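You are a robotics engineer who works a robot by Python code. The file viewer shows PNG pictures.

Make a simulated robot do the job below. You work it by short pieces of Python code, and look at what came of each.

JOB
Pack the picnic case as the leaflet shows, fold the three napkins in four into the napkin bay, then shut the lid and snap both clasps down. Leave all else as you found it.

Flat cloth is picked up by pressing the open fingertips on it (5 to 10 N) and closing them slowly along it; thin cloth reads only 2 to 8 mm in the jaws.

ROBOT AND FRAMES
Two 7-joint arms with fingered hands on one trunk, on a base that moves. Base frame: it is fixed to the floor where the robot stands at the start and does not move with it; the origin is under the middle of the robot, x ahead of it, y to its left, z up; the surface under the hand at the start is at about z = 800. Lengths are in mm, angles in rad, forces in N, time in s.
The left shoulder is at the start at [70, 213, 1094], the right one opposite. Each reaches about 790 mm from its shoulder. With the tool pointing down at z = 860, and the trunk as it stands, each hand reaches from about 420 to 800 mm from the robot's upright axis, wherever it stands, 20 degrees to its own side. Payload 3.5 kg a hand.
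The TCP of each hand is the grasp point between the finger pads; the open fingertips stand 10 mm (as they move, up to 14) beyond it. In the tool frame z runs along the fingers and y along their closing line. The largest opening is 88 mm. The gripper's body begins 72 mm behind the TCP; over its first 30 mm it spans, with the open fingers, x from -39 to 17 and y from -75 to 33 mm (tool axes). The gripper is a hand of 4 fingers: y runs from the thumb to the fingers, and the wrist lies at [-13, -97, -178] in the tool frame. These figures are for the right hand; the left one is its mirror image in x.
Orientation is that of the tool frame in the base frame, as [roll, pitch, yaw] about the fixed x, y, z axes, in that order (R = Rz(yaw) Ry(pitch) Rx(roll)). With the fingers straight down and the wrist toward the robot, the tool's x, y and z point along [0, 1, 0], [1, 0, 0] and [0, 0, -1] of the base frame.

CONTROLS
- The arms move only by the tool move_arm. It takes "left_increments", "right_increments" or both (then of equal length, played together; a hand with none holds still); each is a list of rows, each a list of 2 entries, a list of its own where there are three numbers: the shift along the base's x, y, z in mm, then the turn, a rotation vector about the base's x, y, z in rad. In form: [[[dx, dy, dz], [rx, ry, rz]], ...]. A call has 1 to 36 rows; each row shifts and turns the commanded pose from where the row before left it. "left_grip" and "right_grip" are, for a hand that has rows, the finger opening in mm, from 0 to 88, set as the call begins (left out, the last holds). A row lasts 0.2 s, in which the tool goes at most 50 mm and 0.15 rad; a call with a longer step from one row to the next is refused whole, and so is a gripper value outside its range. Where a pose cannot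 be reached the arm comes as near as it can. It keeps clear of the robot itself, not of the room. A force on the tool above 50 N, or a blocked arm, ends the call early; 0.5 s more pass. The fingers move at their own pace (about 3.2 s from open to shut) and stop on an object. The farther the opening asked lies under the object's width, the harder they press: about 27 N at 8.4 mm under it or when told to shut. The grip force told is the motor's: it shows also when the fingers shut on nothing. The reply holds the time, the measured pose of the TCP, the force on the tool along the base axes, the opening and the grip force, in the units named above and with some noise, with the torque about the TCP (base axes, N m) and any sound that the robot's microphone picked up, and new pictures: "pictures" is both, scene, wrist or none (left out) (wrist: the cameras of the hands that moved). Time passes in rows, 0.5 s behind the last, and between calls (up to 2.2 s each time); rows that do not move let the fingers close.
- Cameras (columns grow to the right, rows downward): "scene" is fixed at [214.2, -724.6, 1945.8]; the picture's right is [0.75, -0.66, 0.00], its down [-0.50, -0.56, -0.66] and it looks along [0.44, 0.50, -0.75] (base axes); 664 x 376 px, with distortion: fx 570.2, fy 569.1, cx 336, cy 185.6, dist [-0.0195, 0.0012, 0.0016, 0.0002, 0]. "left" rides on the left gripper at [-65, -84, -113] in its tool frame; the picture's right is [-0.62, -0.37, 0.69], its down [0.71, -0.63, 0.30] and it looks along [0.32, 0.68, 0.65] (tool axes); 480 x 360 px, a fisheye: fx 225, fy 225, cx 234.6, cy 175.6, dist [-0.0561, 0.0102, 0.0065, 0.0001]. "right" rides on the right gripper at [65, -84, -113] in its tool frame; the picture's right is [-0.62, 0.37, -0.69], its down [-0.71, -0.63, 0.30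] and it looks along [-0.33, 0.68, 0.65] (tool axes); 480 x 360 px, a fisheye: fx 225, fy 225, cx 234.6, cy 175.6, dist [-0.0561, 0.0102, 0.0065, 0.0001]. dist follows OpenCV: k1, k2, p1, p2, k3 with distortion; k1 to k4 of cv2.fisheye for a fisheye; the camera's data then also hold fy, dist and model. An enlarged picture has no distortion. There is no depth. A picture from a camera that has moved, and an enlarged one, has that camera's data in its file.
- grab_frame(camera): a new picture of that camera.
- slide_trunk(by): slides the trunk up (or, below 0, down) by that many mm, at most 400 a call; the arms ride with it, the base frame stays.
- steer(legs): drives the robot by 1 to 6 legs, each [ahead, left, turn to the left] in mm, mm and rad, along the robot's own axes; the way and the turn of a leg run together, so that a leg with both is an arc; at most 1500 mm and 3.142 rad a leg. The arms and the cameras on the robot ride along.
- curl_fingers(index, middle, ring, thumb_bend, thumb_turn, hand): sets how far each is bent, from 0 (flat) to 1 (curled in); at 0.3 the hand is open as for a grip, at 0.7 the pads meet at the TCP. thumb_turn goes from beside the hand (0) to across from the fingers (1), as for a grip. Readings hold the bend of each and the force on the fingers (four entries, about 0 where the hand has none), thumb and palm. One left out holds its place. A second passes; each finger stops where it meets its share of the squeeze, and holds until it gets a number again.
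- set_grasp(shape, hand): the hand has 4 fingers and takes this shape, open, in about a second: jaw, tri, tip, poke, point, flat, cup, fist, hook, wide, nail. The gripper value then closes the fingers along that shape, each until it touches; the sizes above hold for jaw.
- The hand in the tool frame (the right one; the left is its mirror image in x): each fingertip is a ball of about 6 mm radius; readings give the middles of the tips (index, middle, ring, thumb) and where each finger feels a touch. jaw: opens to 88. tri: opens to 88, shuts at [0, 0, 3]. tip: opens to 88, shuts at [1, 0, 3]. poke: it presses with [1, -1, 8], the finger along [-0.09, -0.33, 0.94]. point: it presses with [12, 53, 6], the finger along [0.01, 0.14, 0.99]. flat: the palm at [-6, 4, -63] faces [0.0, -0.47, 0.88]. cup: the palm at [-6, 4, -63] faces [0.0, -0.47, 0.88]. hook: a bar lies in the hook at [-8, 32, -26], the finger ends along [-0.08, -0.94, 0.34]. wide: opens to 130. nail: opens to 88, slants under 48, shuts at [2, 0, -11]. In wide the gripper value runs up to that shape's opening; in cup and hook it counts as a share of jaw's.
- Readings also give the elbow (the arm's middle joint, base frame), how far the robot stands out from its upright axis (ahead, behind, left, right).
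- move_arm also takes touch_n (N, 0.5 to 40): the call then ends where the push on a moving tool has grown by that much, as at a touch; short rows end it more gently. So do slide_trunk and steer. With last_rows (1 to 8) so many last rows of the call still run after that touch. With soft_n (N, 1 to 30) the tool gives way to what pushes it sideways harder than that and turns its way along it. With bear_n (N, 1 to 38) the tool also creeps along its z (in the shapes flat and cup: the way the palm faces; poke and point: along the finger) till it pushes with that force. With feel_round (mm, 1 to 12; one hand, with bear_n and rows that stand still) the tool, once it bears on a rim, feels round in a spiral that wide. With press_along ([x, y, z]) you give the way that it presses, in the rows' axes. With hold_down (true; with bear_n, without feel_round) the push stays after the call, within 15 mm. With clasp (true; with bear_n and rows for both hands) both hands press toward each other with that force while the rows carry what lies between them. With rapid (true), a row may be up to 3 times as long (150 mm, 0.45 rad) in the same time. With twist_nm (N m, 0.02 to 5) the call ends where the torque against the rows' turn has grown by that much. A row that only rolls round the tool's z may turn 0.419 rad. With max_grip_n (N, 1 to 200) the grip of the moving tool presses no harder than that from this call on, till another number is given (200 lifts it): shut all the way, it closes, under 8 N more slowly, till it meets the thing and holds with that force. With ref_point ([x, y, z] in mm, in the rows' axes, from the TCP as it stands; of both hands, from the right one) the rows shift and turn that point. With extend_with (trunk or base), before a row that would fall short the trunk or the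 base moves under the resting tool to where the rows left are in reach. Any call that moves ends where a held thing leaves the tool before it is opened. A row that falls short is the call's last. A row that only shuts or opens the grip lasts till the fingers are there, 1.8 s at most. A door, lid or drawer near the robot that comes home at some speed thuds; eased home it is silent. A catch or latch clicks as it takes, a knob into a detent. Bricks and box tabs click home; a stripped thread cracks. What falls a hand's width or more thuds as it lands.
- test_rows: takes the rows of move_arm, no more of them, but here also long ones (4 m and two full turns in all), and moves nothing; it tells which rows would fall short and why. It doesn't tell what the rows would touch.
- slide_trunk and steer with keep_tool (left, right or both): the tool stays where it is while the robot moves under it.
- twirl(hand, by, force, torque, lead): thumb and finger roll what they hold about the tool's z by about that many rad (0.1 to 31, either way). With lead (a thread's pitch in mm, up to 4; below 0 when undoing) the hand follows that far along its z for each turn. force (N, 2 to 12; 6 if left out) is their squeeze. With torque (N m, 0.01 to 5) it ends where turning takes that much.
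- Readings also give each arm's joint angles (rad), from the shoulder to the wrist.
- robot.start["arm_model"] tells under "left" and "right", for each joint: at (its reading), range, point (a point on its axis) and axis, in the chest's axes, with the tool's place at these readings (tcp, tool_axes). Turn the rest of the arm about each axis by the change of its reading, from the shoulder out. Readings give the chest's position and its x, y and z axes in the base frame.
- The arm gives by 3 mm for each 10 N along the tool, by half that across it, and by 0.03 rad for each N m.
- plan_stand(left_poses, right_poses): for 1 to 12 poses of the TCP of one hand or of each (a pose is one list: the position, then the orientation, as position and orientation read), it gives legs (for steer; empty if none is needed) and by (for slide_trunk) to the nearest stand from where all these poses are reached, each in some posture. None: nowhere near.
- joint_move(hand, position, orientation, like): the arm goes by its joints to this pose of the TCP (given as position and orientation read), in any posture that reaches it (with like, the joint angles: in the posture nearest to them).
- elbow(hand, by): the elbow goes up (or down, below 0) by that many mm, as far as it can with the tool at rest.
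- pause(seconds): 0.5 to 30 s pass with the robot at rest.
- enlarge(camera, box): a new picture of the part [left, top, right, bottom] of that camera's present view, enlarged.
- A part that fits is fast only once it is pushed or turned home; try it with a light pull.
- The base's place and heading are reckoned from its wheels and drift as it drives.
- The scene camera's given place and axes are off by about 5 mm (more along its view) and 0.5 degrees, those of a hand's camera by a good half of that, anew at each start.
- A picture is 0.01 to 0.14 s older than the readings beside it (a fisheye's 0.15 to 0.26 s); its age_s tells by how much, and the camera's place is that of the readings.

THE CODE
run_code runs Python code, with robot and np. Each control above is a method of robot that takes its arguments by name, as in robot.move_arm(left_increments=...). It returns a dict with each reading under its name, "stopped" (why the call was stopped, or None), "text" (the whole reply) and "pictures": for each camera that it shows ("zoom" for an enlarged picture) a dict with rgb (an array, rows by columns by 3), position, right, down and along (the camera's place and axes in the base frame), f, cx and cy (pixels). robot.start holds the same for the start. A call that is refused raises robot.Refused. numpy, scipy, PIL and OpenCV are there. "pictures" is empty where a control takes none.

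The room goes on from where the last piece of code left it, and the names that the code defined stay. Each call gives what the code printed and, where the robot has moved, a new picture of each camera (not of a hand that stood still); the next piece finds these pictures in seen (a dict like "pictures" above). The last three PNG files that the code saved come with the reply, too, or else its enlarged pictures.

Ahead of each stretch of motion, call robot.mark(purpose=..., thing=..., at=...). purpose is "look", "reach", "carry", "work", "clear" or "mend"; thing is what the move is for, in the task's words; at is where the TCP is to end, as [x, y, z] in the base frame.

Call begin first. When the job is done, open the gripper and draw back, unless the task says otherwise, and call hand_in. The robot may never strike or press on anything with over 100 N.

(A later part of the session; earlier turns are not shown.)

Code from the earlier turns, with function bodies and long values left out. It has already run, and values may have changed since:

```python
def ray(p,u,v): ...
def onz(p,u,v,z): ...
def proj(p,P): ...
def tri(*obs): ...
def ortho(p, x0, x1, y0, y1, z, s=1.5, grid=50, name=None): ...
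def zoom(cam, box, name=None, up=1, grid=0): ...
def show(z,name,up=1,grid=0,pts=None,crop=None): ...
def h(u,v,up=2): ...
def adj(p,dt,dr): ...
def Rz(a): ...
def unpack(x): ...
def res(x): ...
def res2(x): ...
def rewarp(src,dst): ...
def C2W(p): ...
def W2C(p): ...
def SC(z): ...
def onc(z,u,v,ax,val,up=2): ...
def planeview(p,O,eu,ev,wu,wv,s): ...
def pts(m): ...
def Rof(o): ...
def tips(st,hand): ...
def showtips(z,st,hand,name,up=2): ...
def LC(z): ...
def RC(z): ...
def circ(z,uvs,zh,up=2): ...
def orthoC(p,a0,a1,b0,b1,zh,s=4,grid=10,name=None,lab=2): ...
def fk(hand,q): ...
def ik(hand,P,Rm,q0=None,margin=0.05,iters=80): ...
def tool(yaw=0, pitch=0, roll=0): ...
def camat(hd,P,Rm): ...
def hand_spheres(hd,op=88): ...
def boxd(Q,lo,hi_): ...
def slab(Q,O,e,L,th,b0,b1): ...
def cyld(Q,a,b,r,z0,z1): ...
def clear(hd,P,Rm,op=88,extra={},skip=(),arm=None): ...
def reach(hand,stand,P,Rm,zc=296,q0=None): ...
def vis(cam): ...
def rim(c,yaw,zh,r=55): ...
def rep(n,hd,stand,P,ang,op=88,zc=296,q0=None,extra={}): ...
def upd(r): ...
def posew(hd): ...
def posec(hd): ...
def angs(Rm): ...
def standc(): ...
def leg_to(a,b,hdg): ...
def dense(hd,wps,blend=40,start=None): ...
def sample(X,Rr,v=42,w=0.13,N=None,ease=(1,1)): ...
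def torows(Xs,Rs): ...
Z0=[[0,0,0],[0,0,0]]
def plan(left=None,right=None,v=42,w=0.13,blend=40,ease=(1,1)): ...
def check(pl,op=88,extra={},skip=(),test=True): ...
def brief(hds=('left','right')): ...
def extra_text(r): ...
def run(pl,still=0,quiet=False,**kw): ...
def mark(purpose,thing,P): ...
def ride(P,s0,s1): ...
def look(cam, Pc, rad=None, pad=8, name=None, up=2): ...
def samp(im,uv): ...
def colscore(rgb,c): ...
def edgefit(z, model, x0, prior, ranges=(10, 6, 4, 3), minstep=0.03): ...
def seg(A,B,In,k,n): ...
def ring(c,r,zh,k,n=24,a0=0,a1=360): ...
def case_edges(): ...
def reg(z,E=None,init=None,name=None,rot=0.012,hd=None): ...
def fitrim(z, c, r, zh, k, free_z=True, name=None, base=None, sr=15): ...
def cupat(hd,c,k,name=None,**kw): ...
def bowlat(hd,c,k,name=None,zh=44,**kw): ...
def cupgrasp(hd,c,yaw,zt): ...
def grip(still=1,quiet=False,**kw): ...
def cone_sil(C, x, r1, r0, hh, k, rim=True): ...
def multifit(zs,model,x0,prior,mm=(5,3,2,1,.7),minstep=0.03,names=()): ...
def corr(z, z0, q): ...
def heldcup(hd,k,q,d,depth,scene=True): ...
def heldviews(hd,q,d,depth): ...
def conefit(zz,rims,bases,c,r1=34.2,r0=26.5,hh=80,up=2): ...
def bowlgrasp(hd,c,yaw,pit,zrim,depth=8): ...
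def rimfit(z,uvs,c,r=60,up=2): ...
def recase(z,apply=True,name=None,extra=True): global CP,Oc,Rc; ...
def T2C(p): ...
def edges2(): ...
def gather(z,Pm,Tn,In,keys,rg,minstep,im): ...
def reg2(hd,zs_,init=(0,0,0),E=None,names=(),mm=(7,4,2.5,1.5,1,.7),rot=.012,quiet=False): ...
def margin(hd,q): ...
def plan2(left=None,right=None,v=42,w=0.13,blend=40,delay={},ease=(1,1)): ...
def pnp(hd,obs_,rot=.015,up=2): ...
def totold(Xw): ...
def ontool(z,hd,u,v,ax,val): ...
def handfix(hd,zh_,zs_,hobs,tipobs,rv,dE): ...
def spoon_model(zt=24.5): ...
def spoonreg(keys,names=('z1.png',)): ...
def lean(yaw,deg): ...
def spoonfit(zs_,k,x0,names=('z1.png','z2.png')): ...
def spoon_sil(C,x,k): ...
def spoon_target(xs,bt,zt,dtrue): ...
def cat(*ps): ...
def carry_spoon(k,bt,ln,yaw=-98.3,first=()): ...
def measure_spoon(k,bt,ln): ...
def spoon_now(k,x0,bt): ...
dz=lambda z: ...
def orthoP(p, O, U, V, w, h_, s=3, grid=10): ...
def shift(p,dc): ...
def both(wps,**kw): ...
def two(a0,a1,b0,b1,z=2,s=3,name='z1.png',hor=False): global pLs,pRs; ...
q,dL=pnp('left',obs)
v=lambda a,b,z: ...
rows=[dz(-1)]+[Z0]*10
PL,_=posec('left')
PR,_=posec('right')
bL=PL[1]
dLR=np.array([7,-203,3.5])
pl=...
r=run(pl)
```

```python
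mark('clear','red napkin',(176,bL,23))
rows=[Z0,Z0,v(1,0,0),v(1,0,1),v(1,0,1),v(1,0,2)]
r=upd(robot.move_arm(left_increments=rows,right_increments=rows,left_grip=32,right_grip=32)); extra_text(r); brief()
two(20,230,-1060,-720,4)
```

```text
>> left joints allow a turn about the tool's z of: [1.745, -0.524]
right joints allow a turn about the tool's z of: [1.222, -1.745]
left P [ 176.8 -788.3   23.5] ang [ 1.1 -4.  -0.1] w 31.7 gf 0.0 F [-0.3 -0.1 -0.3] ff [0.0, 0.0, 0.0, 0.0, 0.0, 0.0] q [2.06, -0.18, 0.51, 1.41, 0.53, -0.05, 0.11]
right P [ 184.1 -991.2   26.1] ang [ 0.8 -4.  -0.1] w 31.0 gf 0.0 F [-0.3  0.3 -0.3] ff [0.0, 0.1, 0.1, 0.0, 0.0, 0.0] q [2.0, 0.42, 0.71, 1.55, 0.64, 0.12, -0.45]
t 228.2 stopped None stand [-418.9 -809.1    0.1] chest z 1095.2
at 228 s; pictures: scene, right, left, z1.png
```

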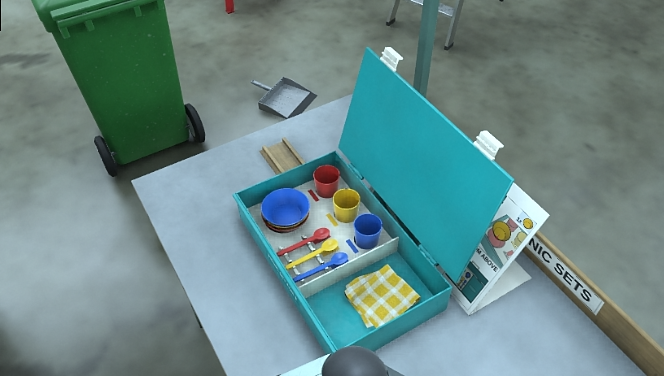

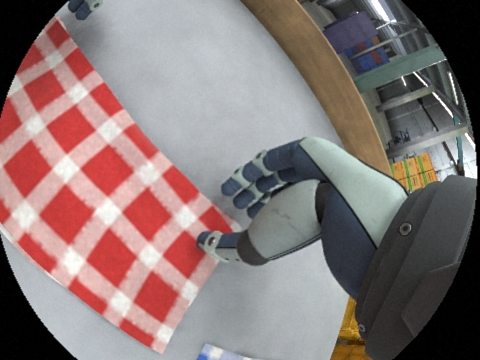

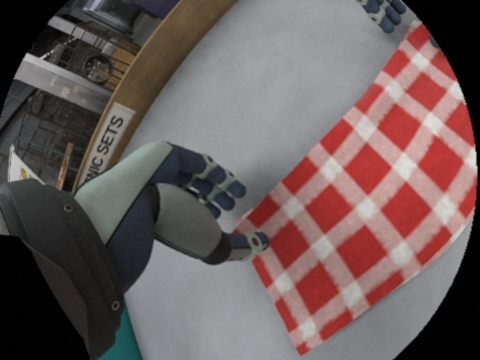

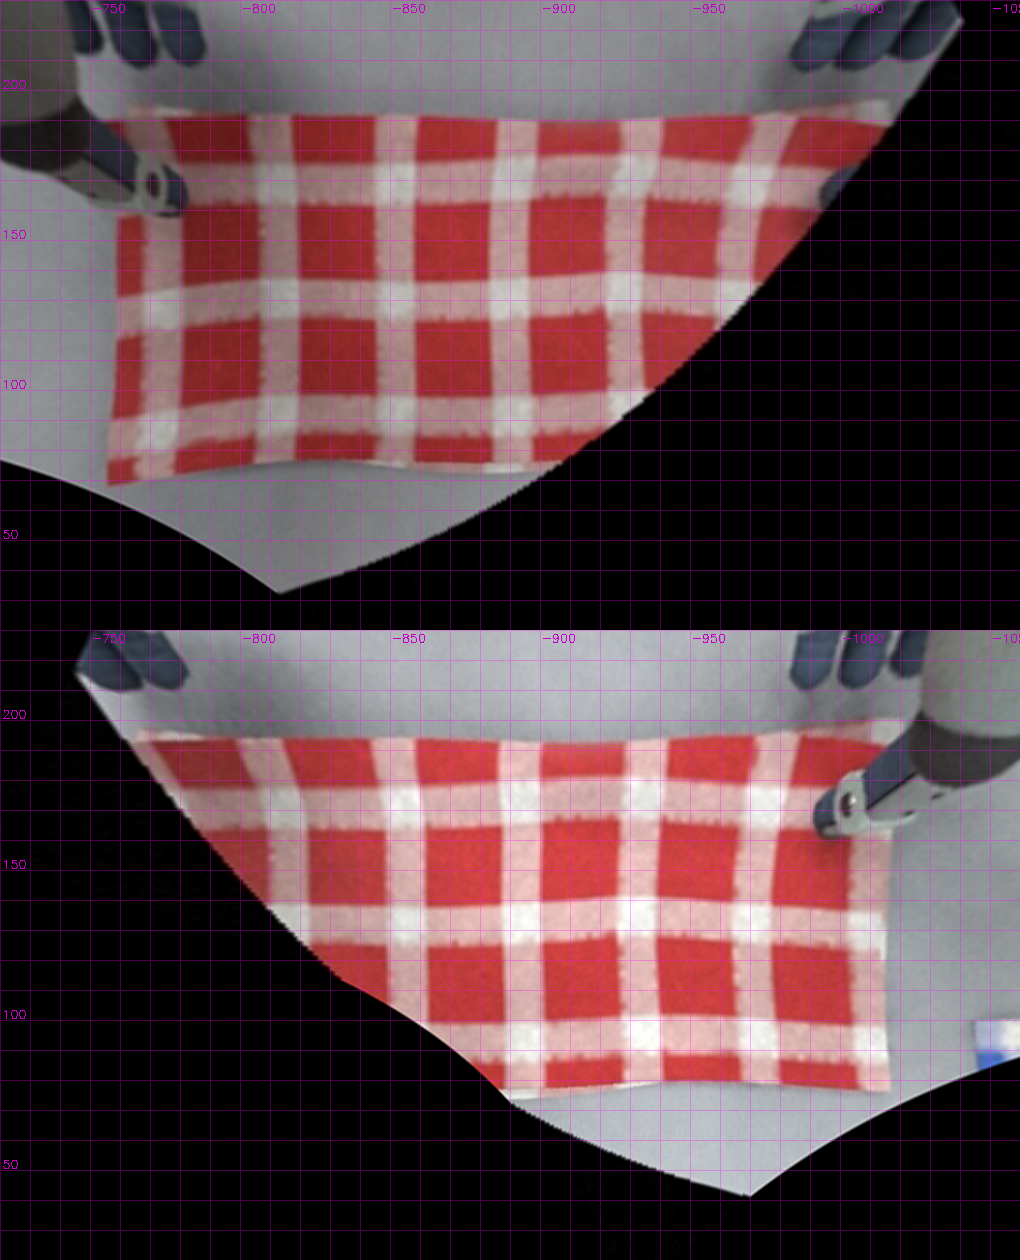

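```python
PL,RL=posec('left'); PR,RR=posec('right')
tgt=np.array([132,-892,34.])
pl=plan2(left=[(PL+[2,0,35],(-6,-2,0),20),((146,-866,62),(-70,0,0),25),(tgt,(-90,0,0))],right=[(PR+[2,0,45],RR,25),((40,-1065,165),(0,0,0))],v=36,w=.145)
check(pl,53)
mark('reach','red napkin',tgt)
r=run(pl,left_grip=53,right_grip=50)
two(35,235,-1050,-730,5)
```

```text
left rows 13 ikerr 0 [1.86, -0.16, 0.41, 0.99, -0.36, -0.68, -1.07] {'table': (25, 0, 13), 'rightw': (247, 26, 13), 'front': (247, 26, 13), 'leaf': (253, 13, 1)}
right rows 13 ikerr 0 [2.65, 0.9, 0.64, 2.24, 0.95, 0.12, -0.4] {'table': (34, 4, 1), 'rightw': (423, 23, 1), 'front': (436, 23, 1), 'leaf': (454, 23, 1)}
every row is in reach
left fingertips at the last pose, as now bent (base frame): [[595.0, -783.0, 828.0], [609.0, -786.0, 829.0], [622.0, -789.0, 832.0], [608.0, -740.0, 829.0]]
right fingertips at the last pose, as now bent (base frame): [[504.0, -915.0, 960.0], [502.0, -929.0, 960.0], [499.0, -942.0, 963.0], [459.0, -911.0, 960.0]]
>> left joints allow a turn about the tool's z of: [0.524, -1.396]
right joints allow a turn about the tool's z of: [3.665, -3.665]
left P [ 130.9 -892.2   32.9] ang [-90.1  -0.3   0.1] w 52.3 gf 0.1 F [ 0.  -0.2 -0.1] ff [0.0, 0.1, 0.0, 0.0, 0.0, 0.0] q [1.9, -0.16, 0.39, 1.06, -0.37, -0.64, -1.07]
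right P [   39.5 -1064.9   165.4] ang [-0.2 -0.3  0.2] w 49.7 gf 0.0 F [-0.1  0.5 -0.5] ff [0.0, 0.0, 0.1, 0.0, 0.1, 0.1] q [2.67, 0.89, 0.64, 2.26, 0.96, 0.12, -0.37]
t 231.0 stopped None stand [-418.9 -809.1    0.1] chest z 1096.0
at 231 s; pictures: scene, right, left, z1.png
```

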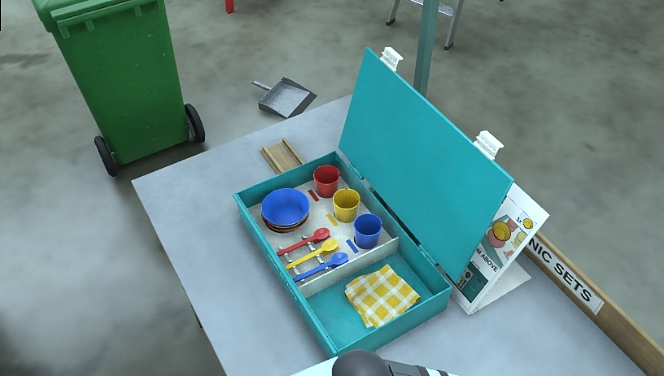

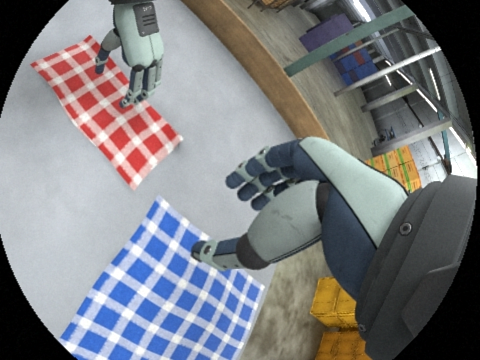

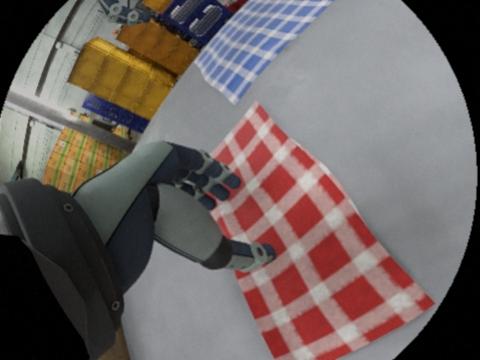

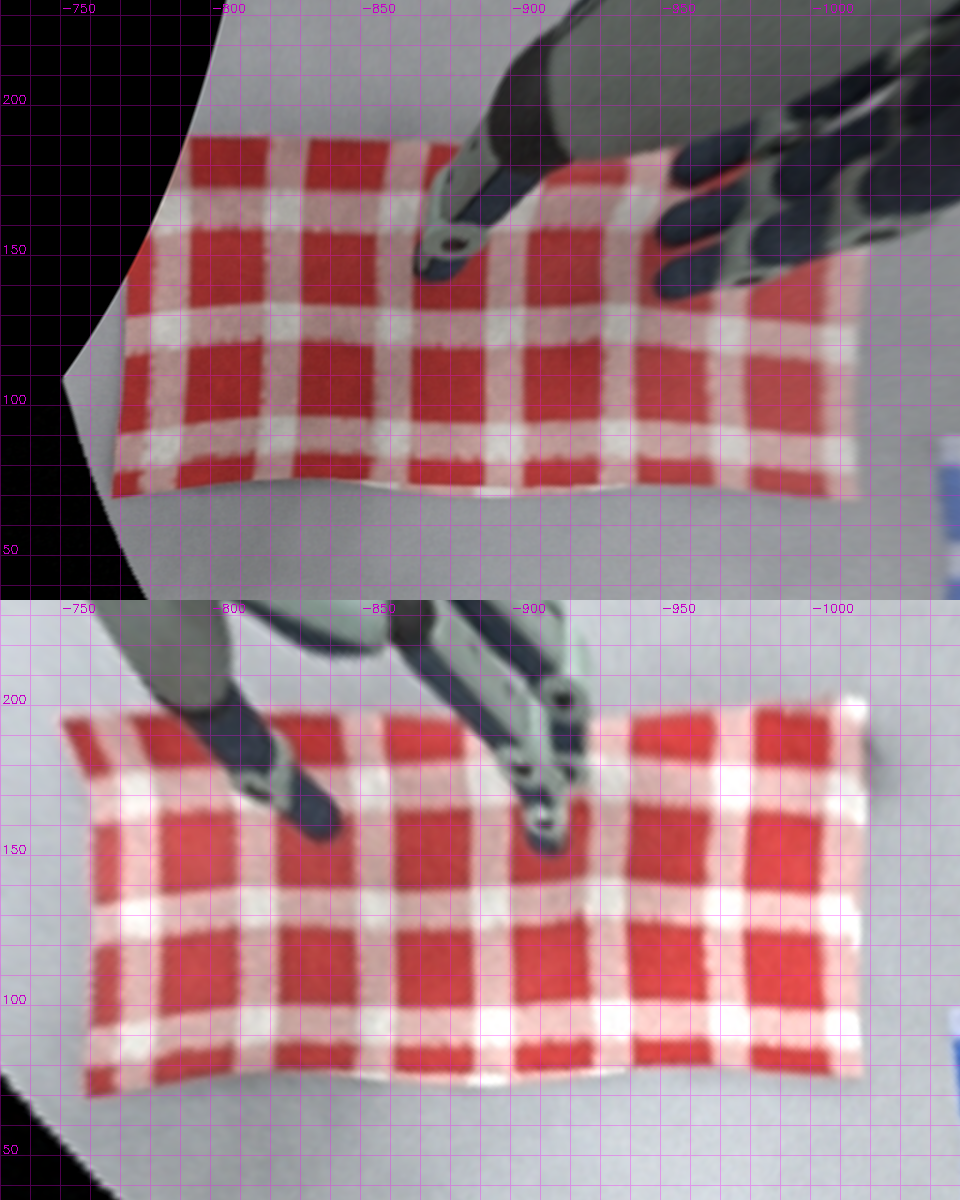

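```python
mark('reach','red napkin',(131,-893,8))
r=run(plan(left=[((131,-893,15),(-90,0,0))],v=10),quiet=True)
r=upd(robot.move_arm(left_increments=[dz(-1)]+[Z0]*3,bear_n=8)); brief(['left'])
two(35,235,-1050,-730,4,name='z1.png')
```

```text
>> left joints allow a turn about the tool's z of: [0.524, -1.396]
left P [ 131.3 -893.4    7.2] ang [-89.9   0.4   0.1] w 52.8 gf 0.1 F [-0.9  1.1  9. ] ff [0.0, 0.0, 0.1, 0.0, 0.0, 0.1] q [1.82, -0.17, 0.38, 1.0, -0.38, -0.62, -1.09]
t 233.5 stopped None stand [-419.  -809.1    0.1] chest z 1096.0
at 234 s; pictures: scene, left, z1.png
```

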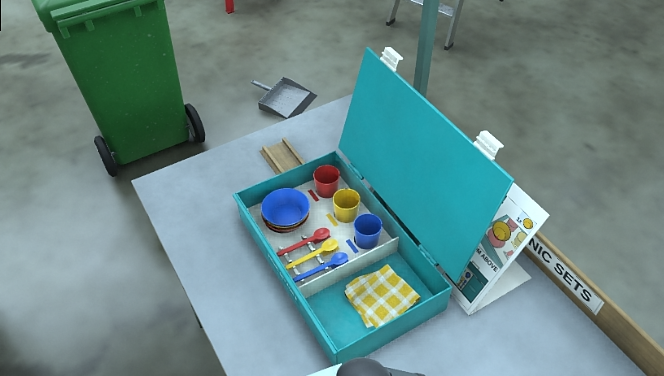

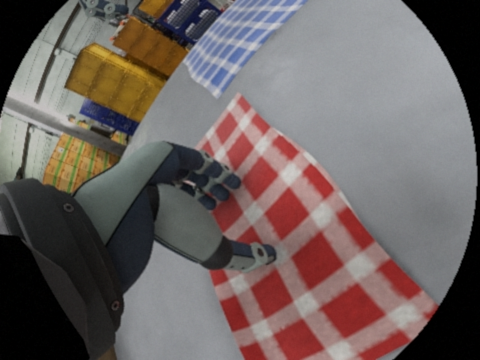

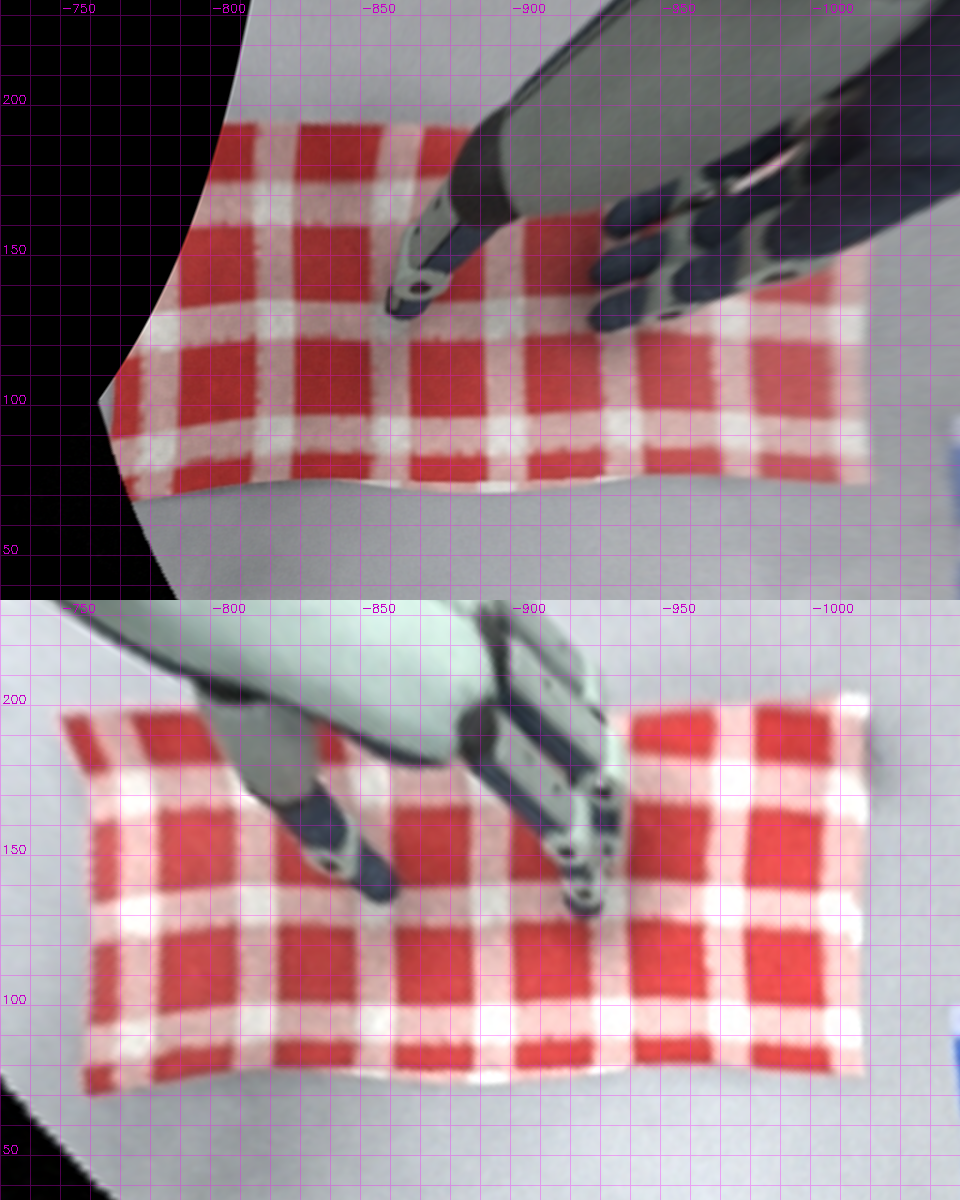

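```python
mark('work','red napkin',posec('left')[0])
r=upd(robot.move_arm(left_increments=[Z0]*11,bear_n=9,left_grip=0,max_grip_n=18)); extra_text(r); brief(['left'])
two(35,235,-1050,-730,4,name='z2.png')
zl=look('left',[posec('left')[0]],75,name='z3.png')
```

```text
>> left joints allow a turn about the tool's z of: [0.349, -1.396]
left P [ 132.4 -893.1    7.7] ang [-89.9   0.3   0.1] w 0.0 gf 18.0 F [-0.5  1.9  8.9] ff [0.0, 0.1, 0.1, 0.1, 0.0, 0.0] q [1.82, -0.17, 0.38, 1.0, -0.38, -0.63, -1.09]
t 238.5 stopped None stand [-418.9 -809.1    0.1] chest z 1095.9
at 239 s; pictures: scene, left, z2.png, z3.png
```

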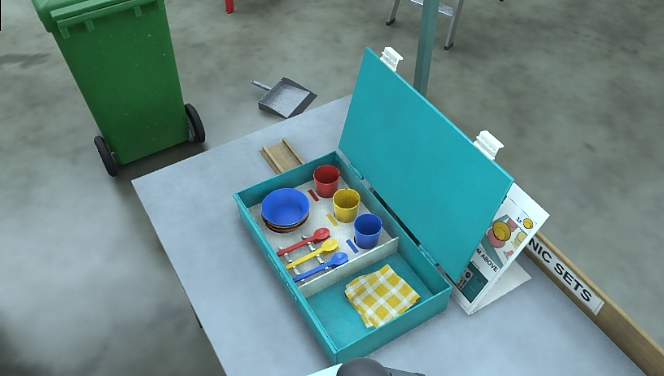

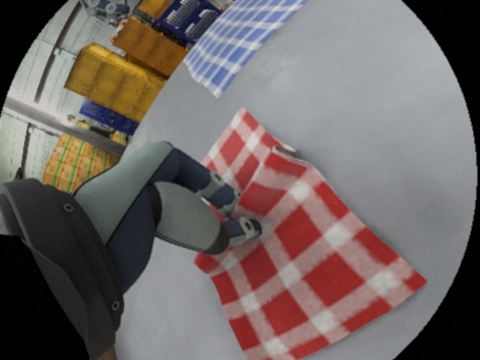

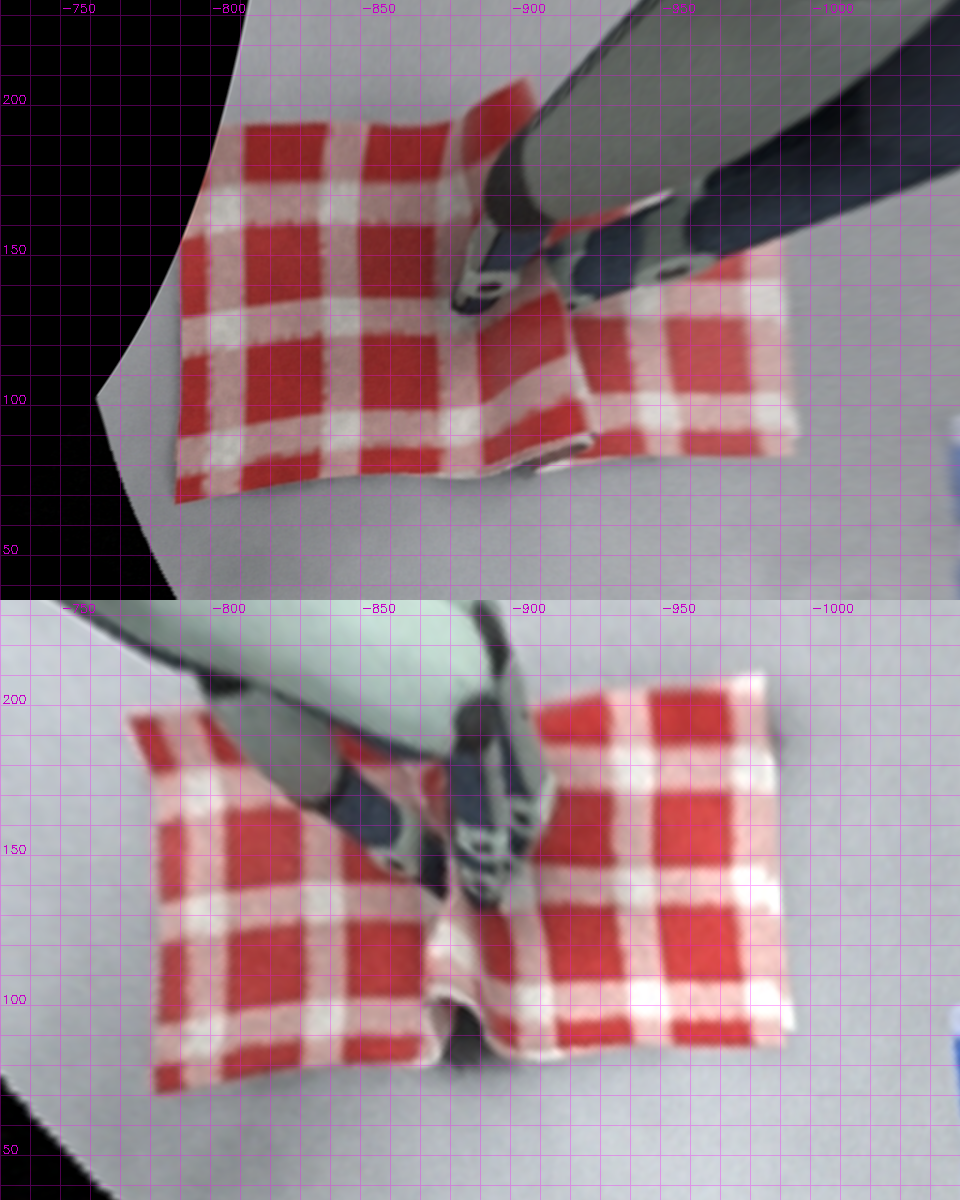

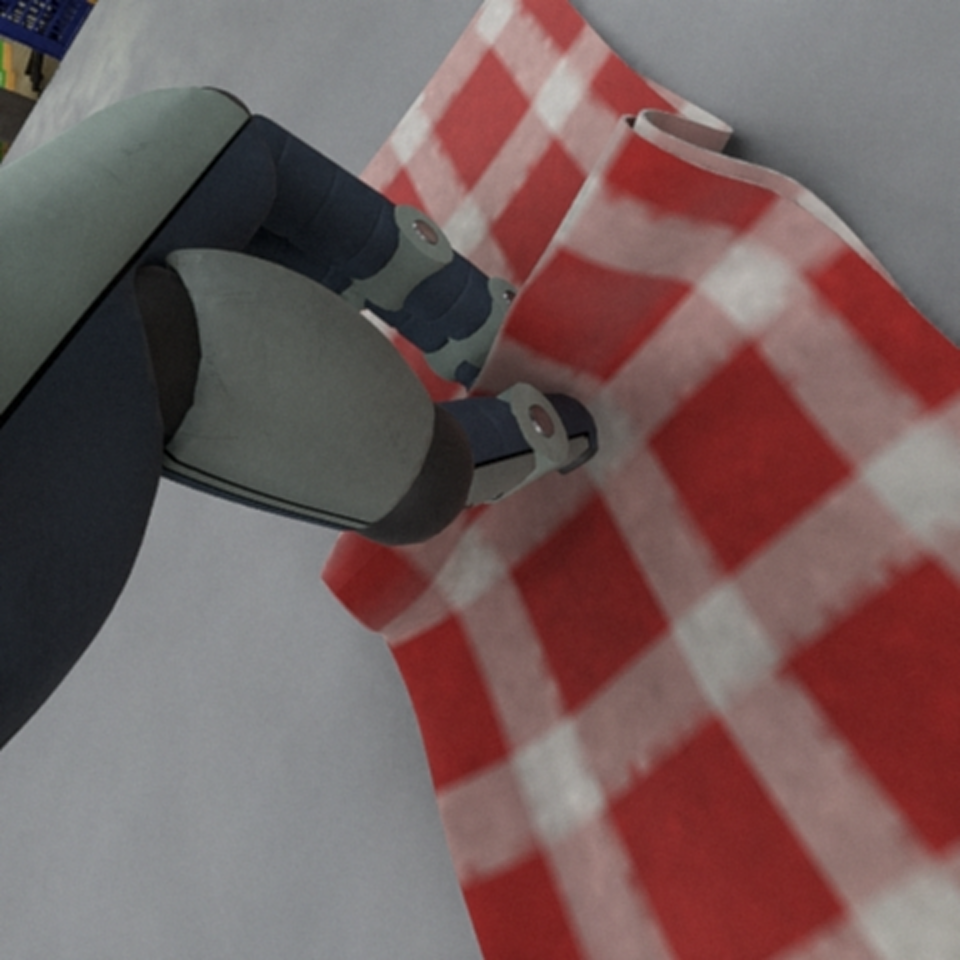

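```python
P,Rm=posec('left')
mark('work','red napkin',P+[0,0,135])
r=run(plan(left=[(P+[0,0,135],Rm)],v=22))
P,Rm=posec('left')
zr=look('right',[P+[0,0,-55]],95,name='z1.png'); zl=look('left',[P+[0,0,-55]],95,name='z2.png')
```

```text
>> left joints allow a turn about the tool's z of: [0.524, -1.222]
left P [ 131.8 -893.   138.1] ang [-89.9   0.3  -0.1] w 0.0 gf 18.1 F [-0.2 -0.  -0.5] ff [0.0, 0.0, 0.0, 0.0, 0.1, 0.0] q [2.1, -0.11, 0.46, 1.1, -0.4, -0.78, -0.95]
t 240.6 stopped None stand [-418.9 -809.1    0.1] chest z 1095.7
at 242 s; pictures: scene, left, z1.png, z2.png
```

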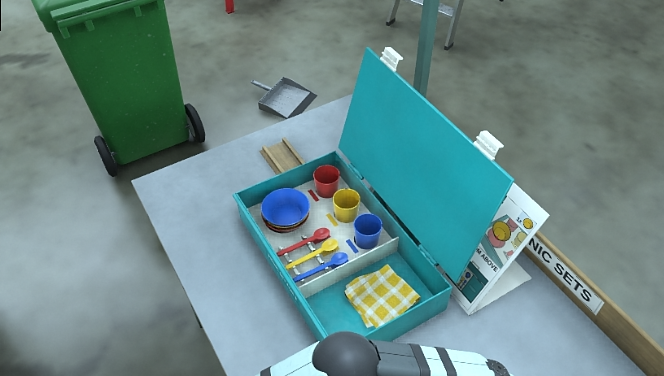

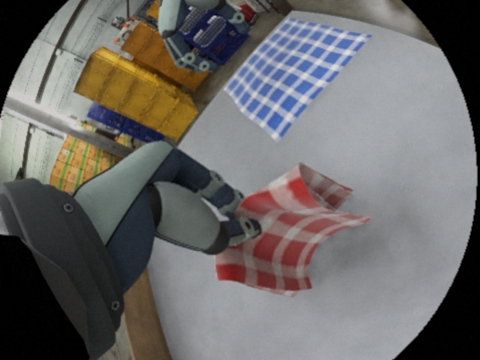

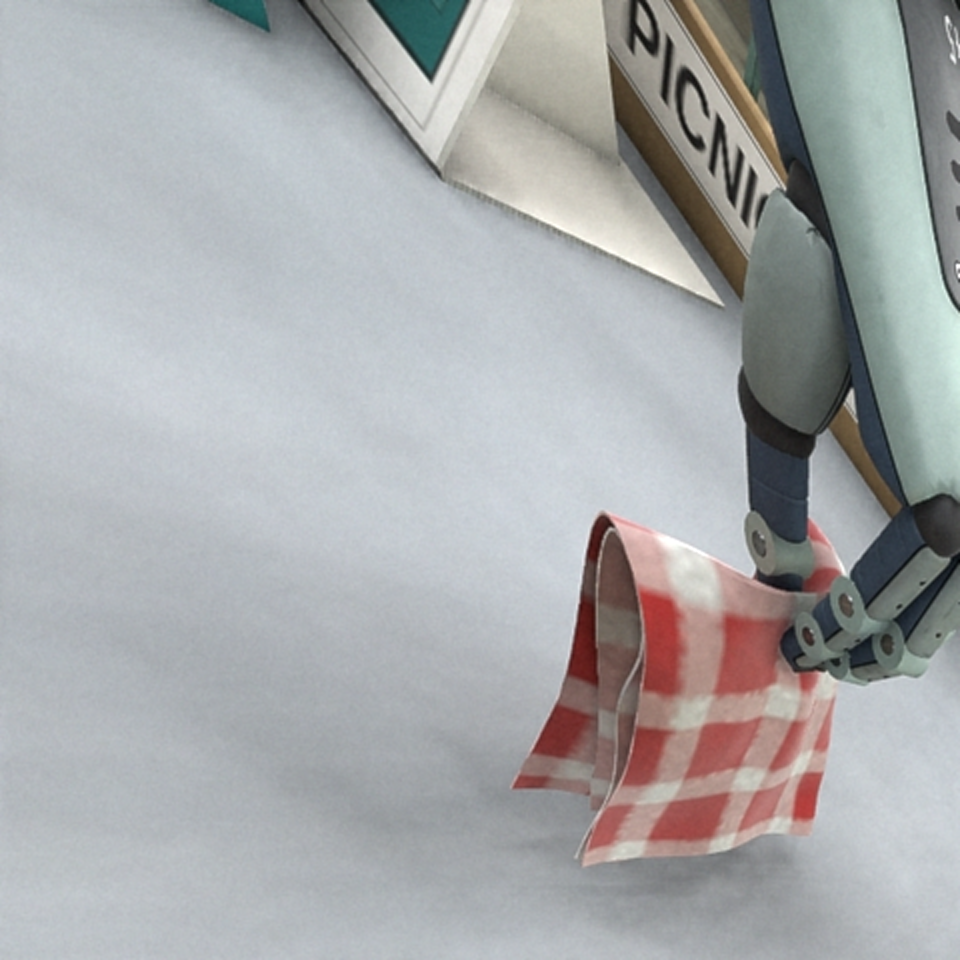

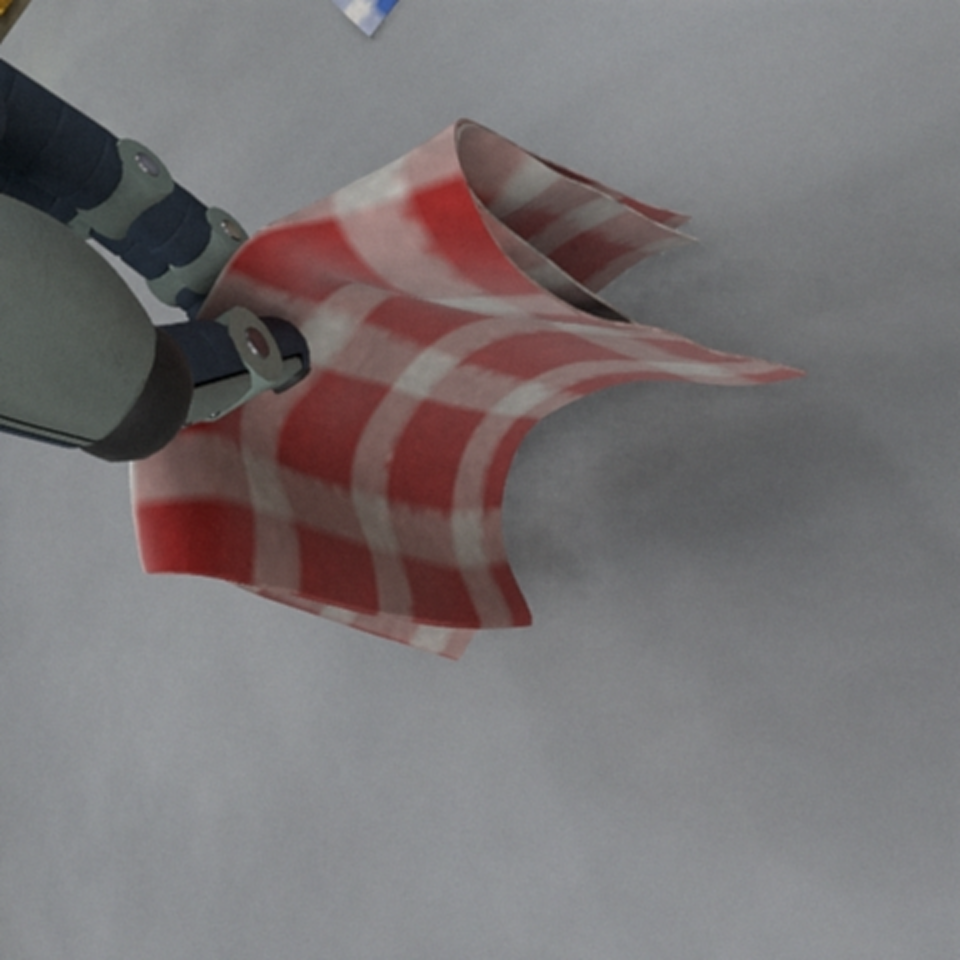

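```python
pl=plan(left=[((122,-860,222),(-76,0,0),50),((75,-560,234),(-14,5,0),50),((58,-386,232),(0,8,4),28),((58,-386,140),(0,9,5))],v=38,w=.13)
check(pl,3)
mark('carry','red napkin',(58,-386,140))
r=run(pl)
P,Rm=posec('left')
zs=look('scene',[P+[15,-5,-70]],110,name='z1.png'); zl=look('left',[P+[0,0,-55]],110,name='z2.png')
```

```text
left rows 19 ikerr 0 [2.72, 0.38, -0.61, 2.05, -0.4, 0.15, -0.66] {'front': (57, 0, 19), 'rightw': (96, 4, 19), 'div': (96, 12, 19), 'table': (130, 0, 19)}
every row is in reach
left fingertips at the last pose, as now bent (base frame): [[624.0, -255.0, 934.0], [625.0, -245.0, 935.0], [627.0, -229.0, 938.0], [613.0, -249.0, 934.0]]
>> left joints allow a turn about the tool's z of: [2.967, -4.538]
left P [  58.4 -386.2  140. ] ang [-0.1  8.9  5.4] w 0.0 gf 17.8 F [-0.3 -0.2 -0.5] ff [0.0, 0.0, 0.1, 0.1, 0.0, 0.0] q [2.6, 0.22, -0.77, 2.05, -0.65, 0.19, -0.58]
t 247.3 stopped None stand [-418.9 -809.1    0.1] chest z 1096.1
at 248 s; pictures: scene, left, z1.png, z2.png
```

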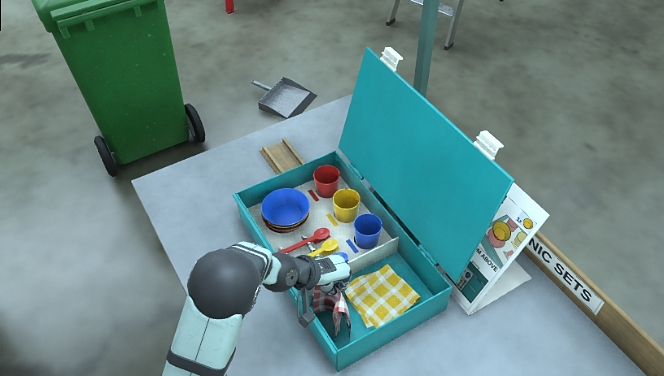

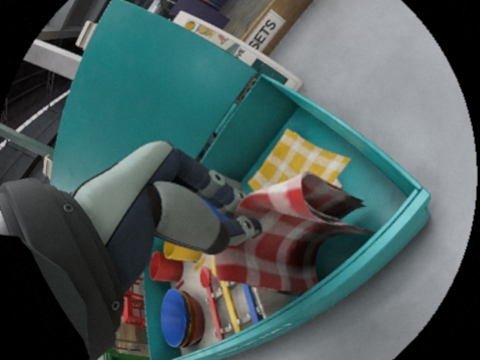

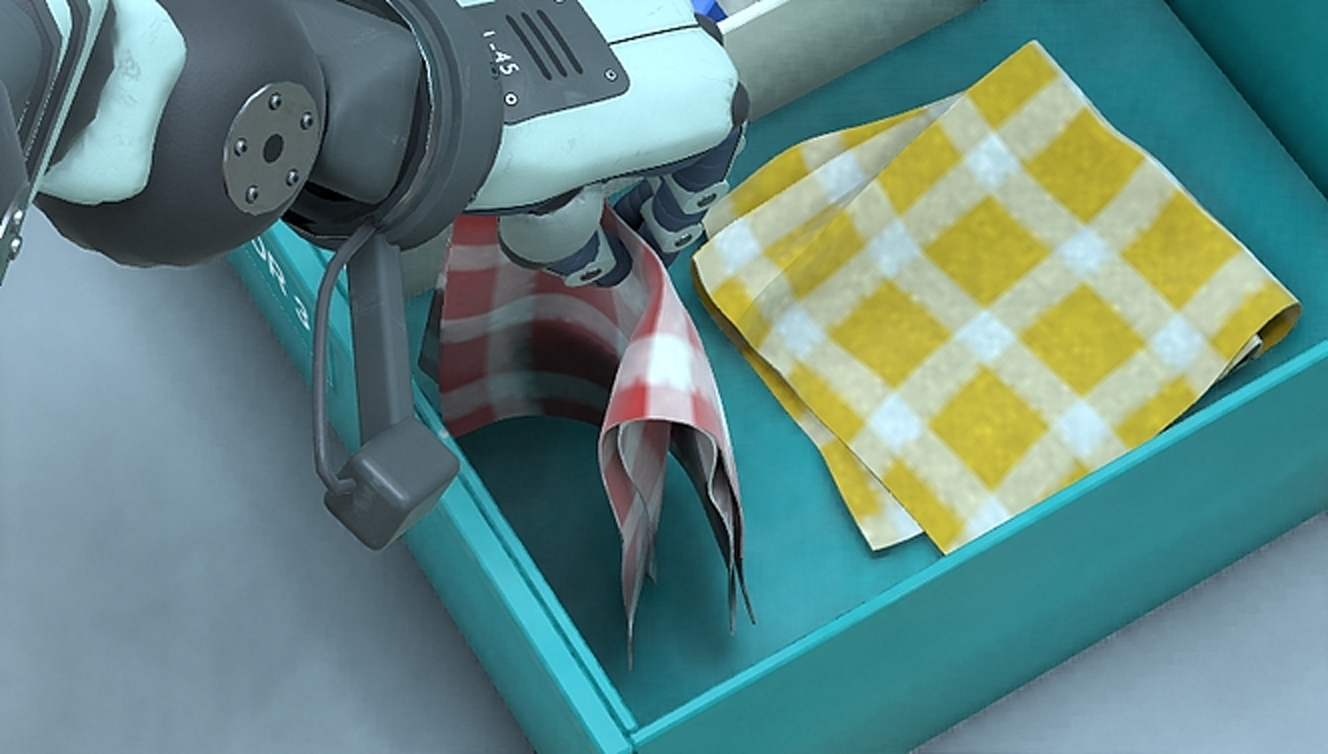

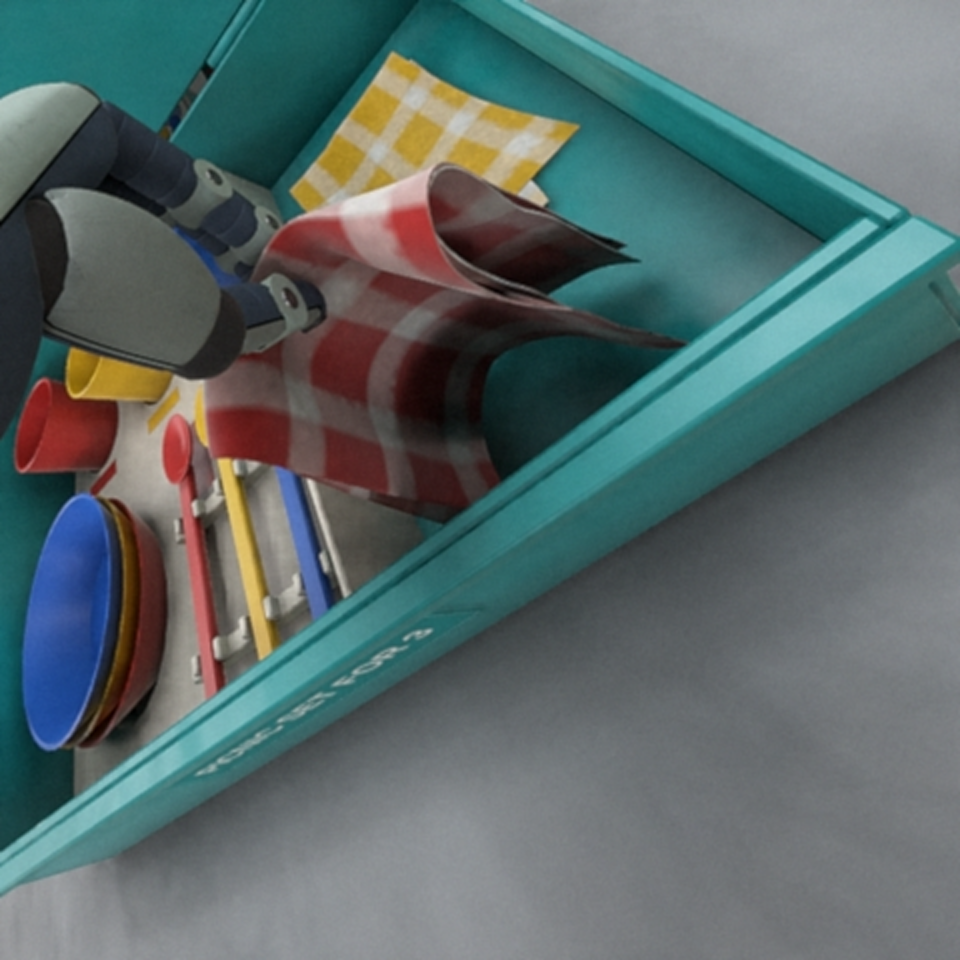

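```python
zlq=shift(zl,dL)
for nm,us,ul in[('outer near corner',(630,668),(690,344)),('far1',(755,625),(625,246)),('far2',(733,635),(640,260)),('ridge open end',(665,420),(440,165)),('mid of near edge',(590,424),(520,346))]:
    X,e=tri((zs,*h(*us)),(zlq,*h(*ul))); print(nm,W2C(X),e)
```

```text
outer near corner [  28.5 -436.9   17.1] [1.2, 1.2]
far1 [  62.3 -446.3   23.2] [0.9, 0.9]
far2 [  55.3 -446.2   23.9] [1.2, 1.2]
ridge open end [  34.7 -446.7  153.9] [2.2, 2.2]
mid of near edge [  33.7 -409.3   86.6] [7.2, 7.2]
at 248 s; pictures: none, as the robot has not moved
```

```python
pl=plan(left=[((60,-386,117),(0,9,5),8),((108,-384,105),(0,8,5),22),((150,-384,80),(0,4,4),22),((180,-384,54),(0,0,3),14),((193,-384,36),(0,-4,3))],v=15,w=.11)
check(pl,3,test=False)
mark('carry','red napkin',(193,-384,36))
r=run(pl)
zs=look('scene',[(150,-391,20)],130,name='z1.png'); zl=look('left',[(150,-391,10)],100,name='z2.png')
pL=robot.grab_frame(camera='left')['pictures']['left']
orthoC(shift(pL,dL),20,290,-490,-290,14,3,10,'z3.png',lab=5);
```

```text
left rows 14 ikerr 0 [2.02, 0.29, -0.45, 1.2, -0.45, -0.21, -0.16] {'table': (26, 4, 14), 'rightw': (41, 23, 14), 'back': (43, 14, 14), 'front': (46, 1, 2)}
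>> left joints allow a turn about the tool's z of: [0.698, -1.745]
left P [ 192.9 -383.8   35.4] ang [ 0.1 -3.7  2.7] w 0.0 gf 18.1 F [-0.2  0.1 -0.3] ff [0.1, 0.1, 0.0, 0.0, 0.0, 0.0] q [2.05, 0.3, -0.45, 1.24, -0.45, -0.18, -0.18]
t 251.2 stopped None stand [-418.9 -809.1    0.1] chest z 1096.1
at 251 s; pictures: scene, left, z1.png, z2.png, z3.png
```

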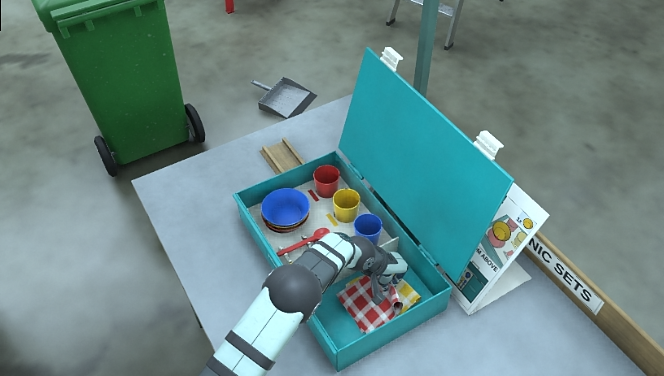

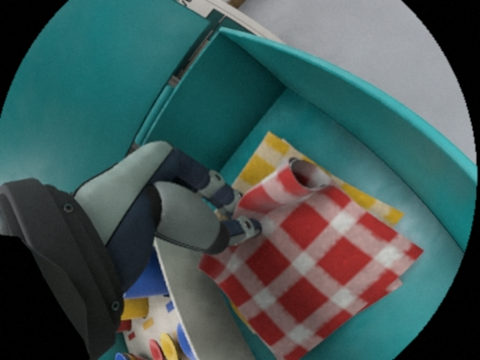

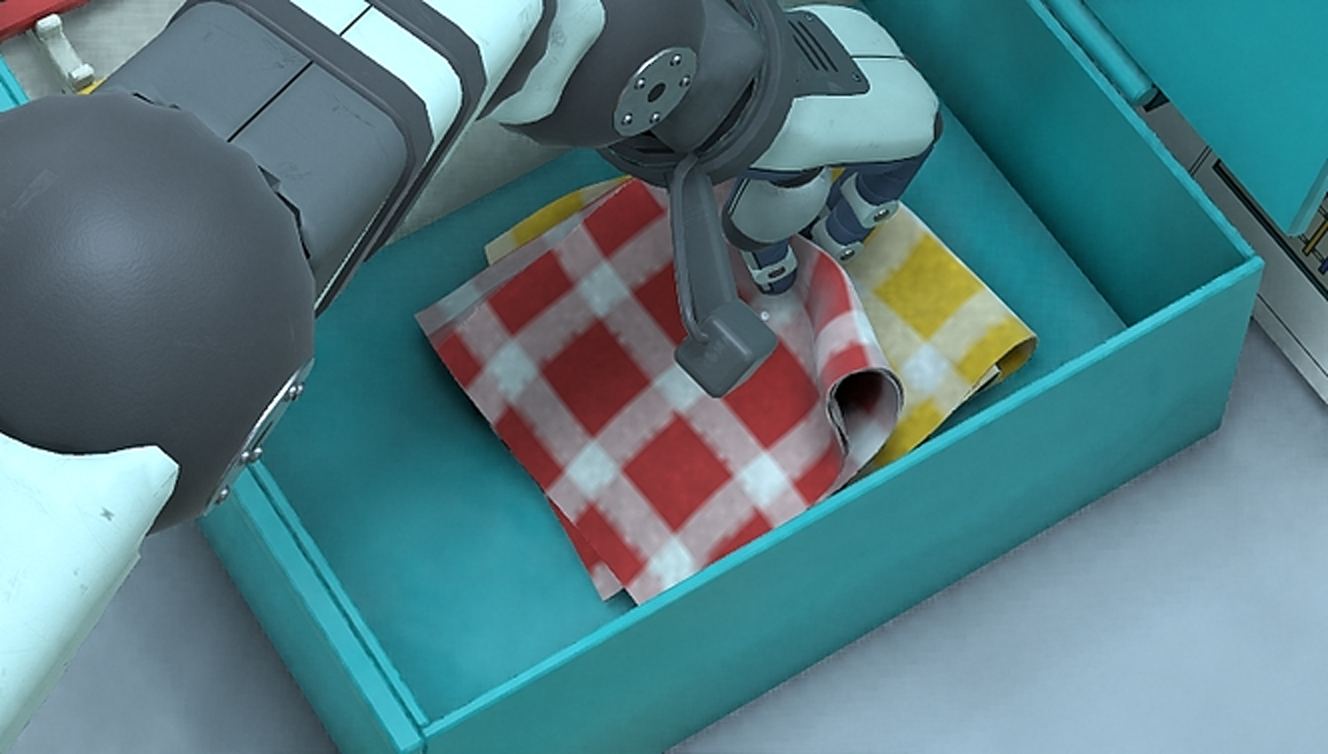

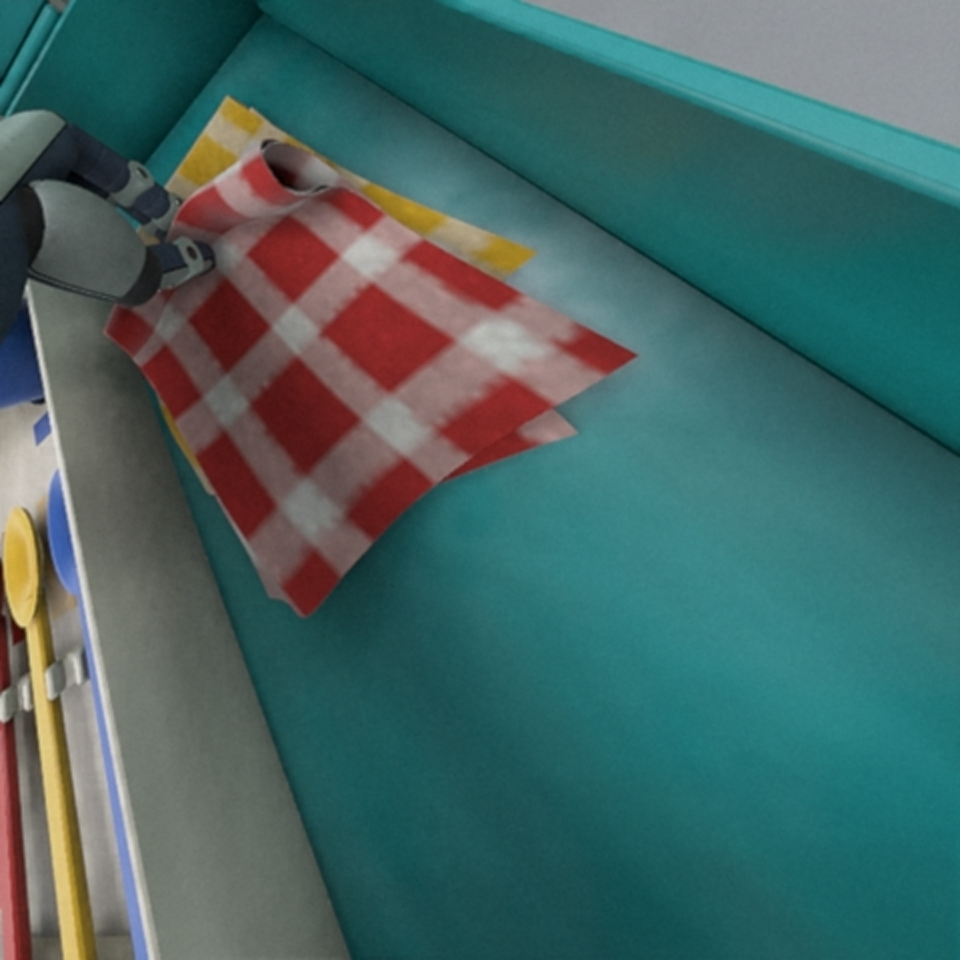

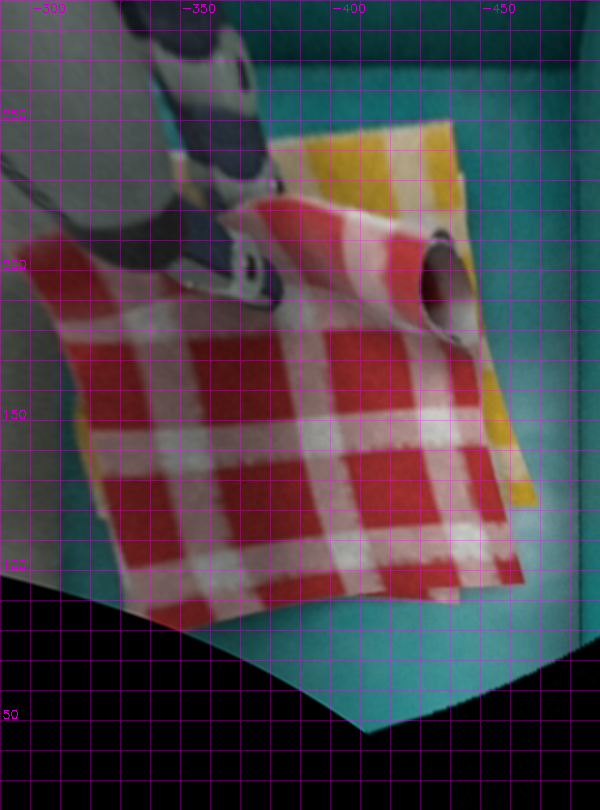

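```python
r=run(plan(left=[((199,-384,35),(2,-17,3))],v=10,w=.1),quiet=True)
P,Rm=posec('left')
mark('clear','red napkin',P+[6,0,45])
r=upd(robot.move_arm(left_increments=[Z0,Z0,v(2,0,0),v(2,0,1),v(2,0,2),v(0,0,4),v(0,0,10),v(0,0,14),v(0,0,14)],left_grip=28)); extra_text(r); brief(['left'])
zs=look('scene',[(160,-391,20)],120,name='z1.png'); zl=look('left',[(160,-391,10)],100,name='z2.png')
pL=robot.grab_frame(camera='left')['pictures']['left']
orthoC(shift(pL,dL),20,290,-490,-290,16,3,10,'z3.png',lab=5);
```

```text
>> left joints allow a turn about the tool's z of: [0.349, -1.396]
>> left joints allow a turn about the tool's z of: [0.349, -1.396]
left P [ 205.2 -383.5   79.8] ang [  1.8 -17.3   3. ] w 28.3 gf 0.1 F [0.  0.4 0. ] ff [0.1, 0.0, 0.0, 0.0, 0.0, 0.1] q [1.99, 0.32, -0.39, 0.86, -0.42, -0.72, -0.06]
t 255.7 stopped None stand [-418.9 -809.1    0.1] chest z 1096.1
at 256 s; pictures: scene, left, z1.png, z2.png, z3.png
```

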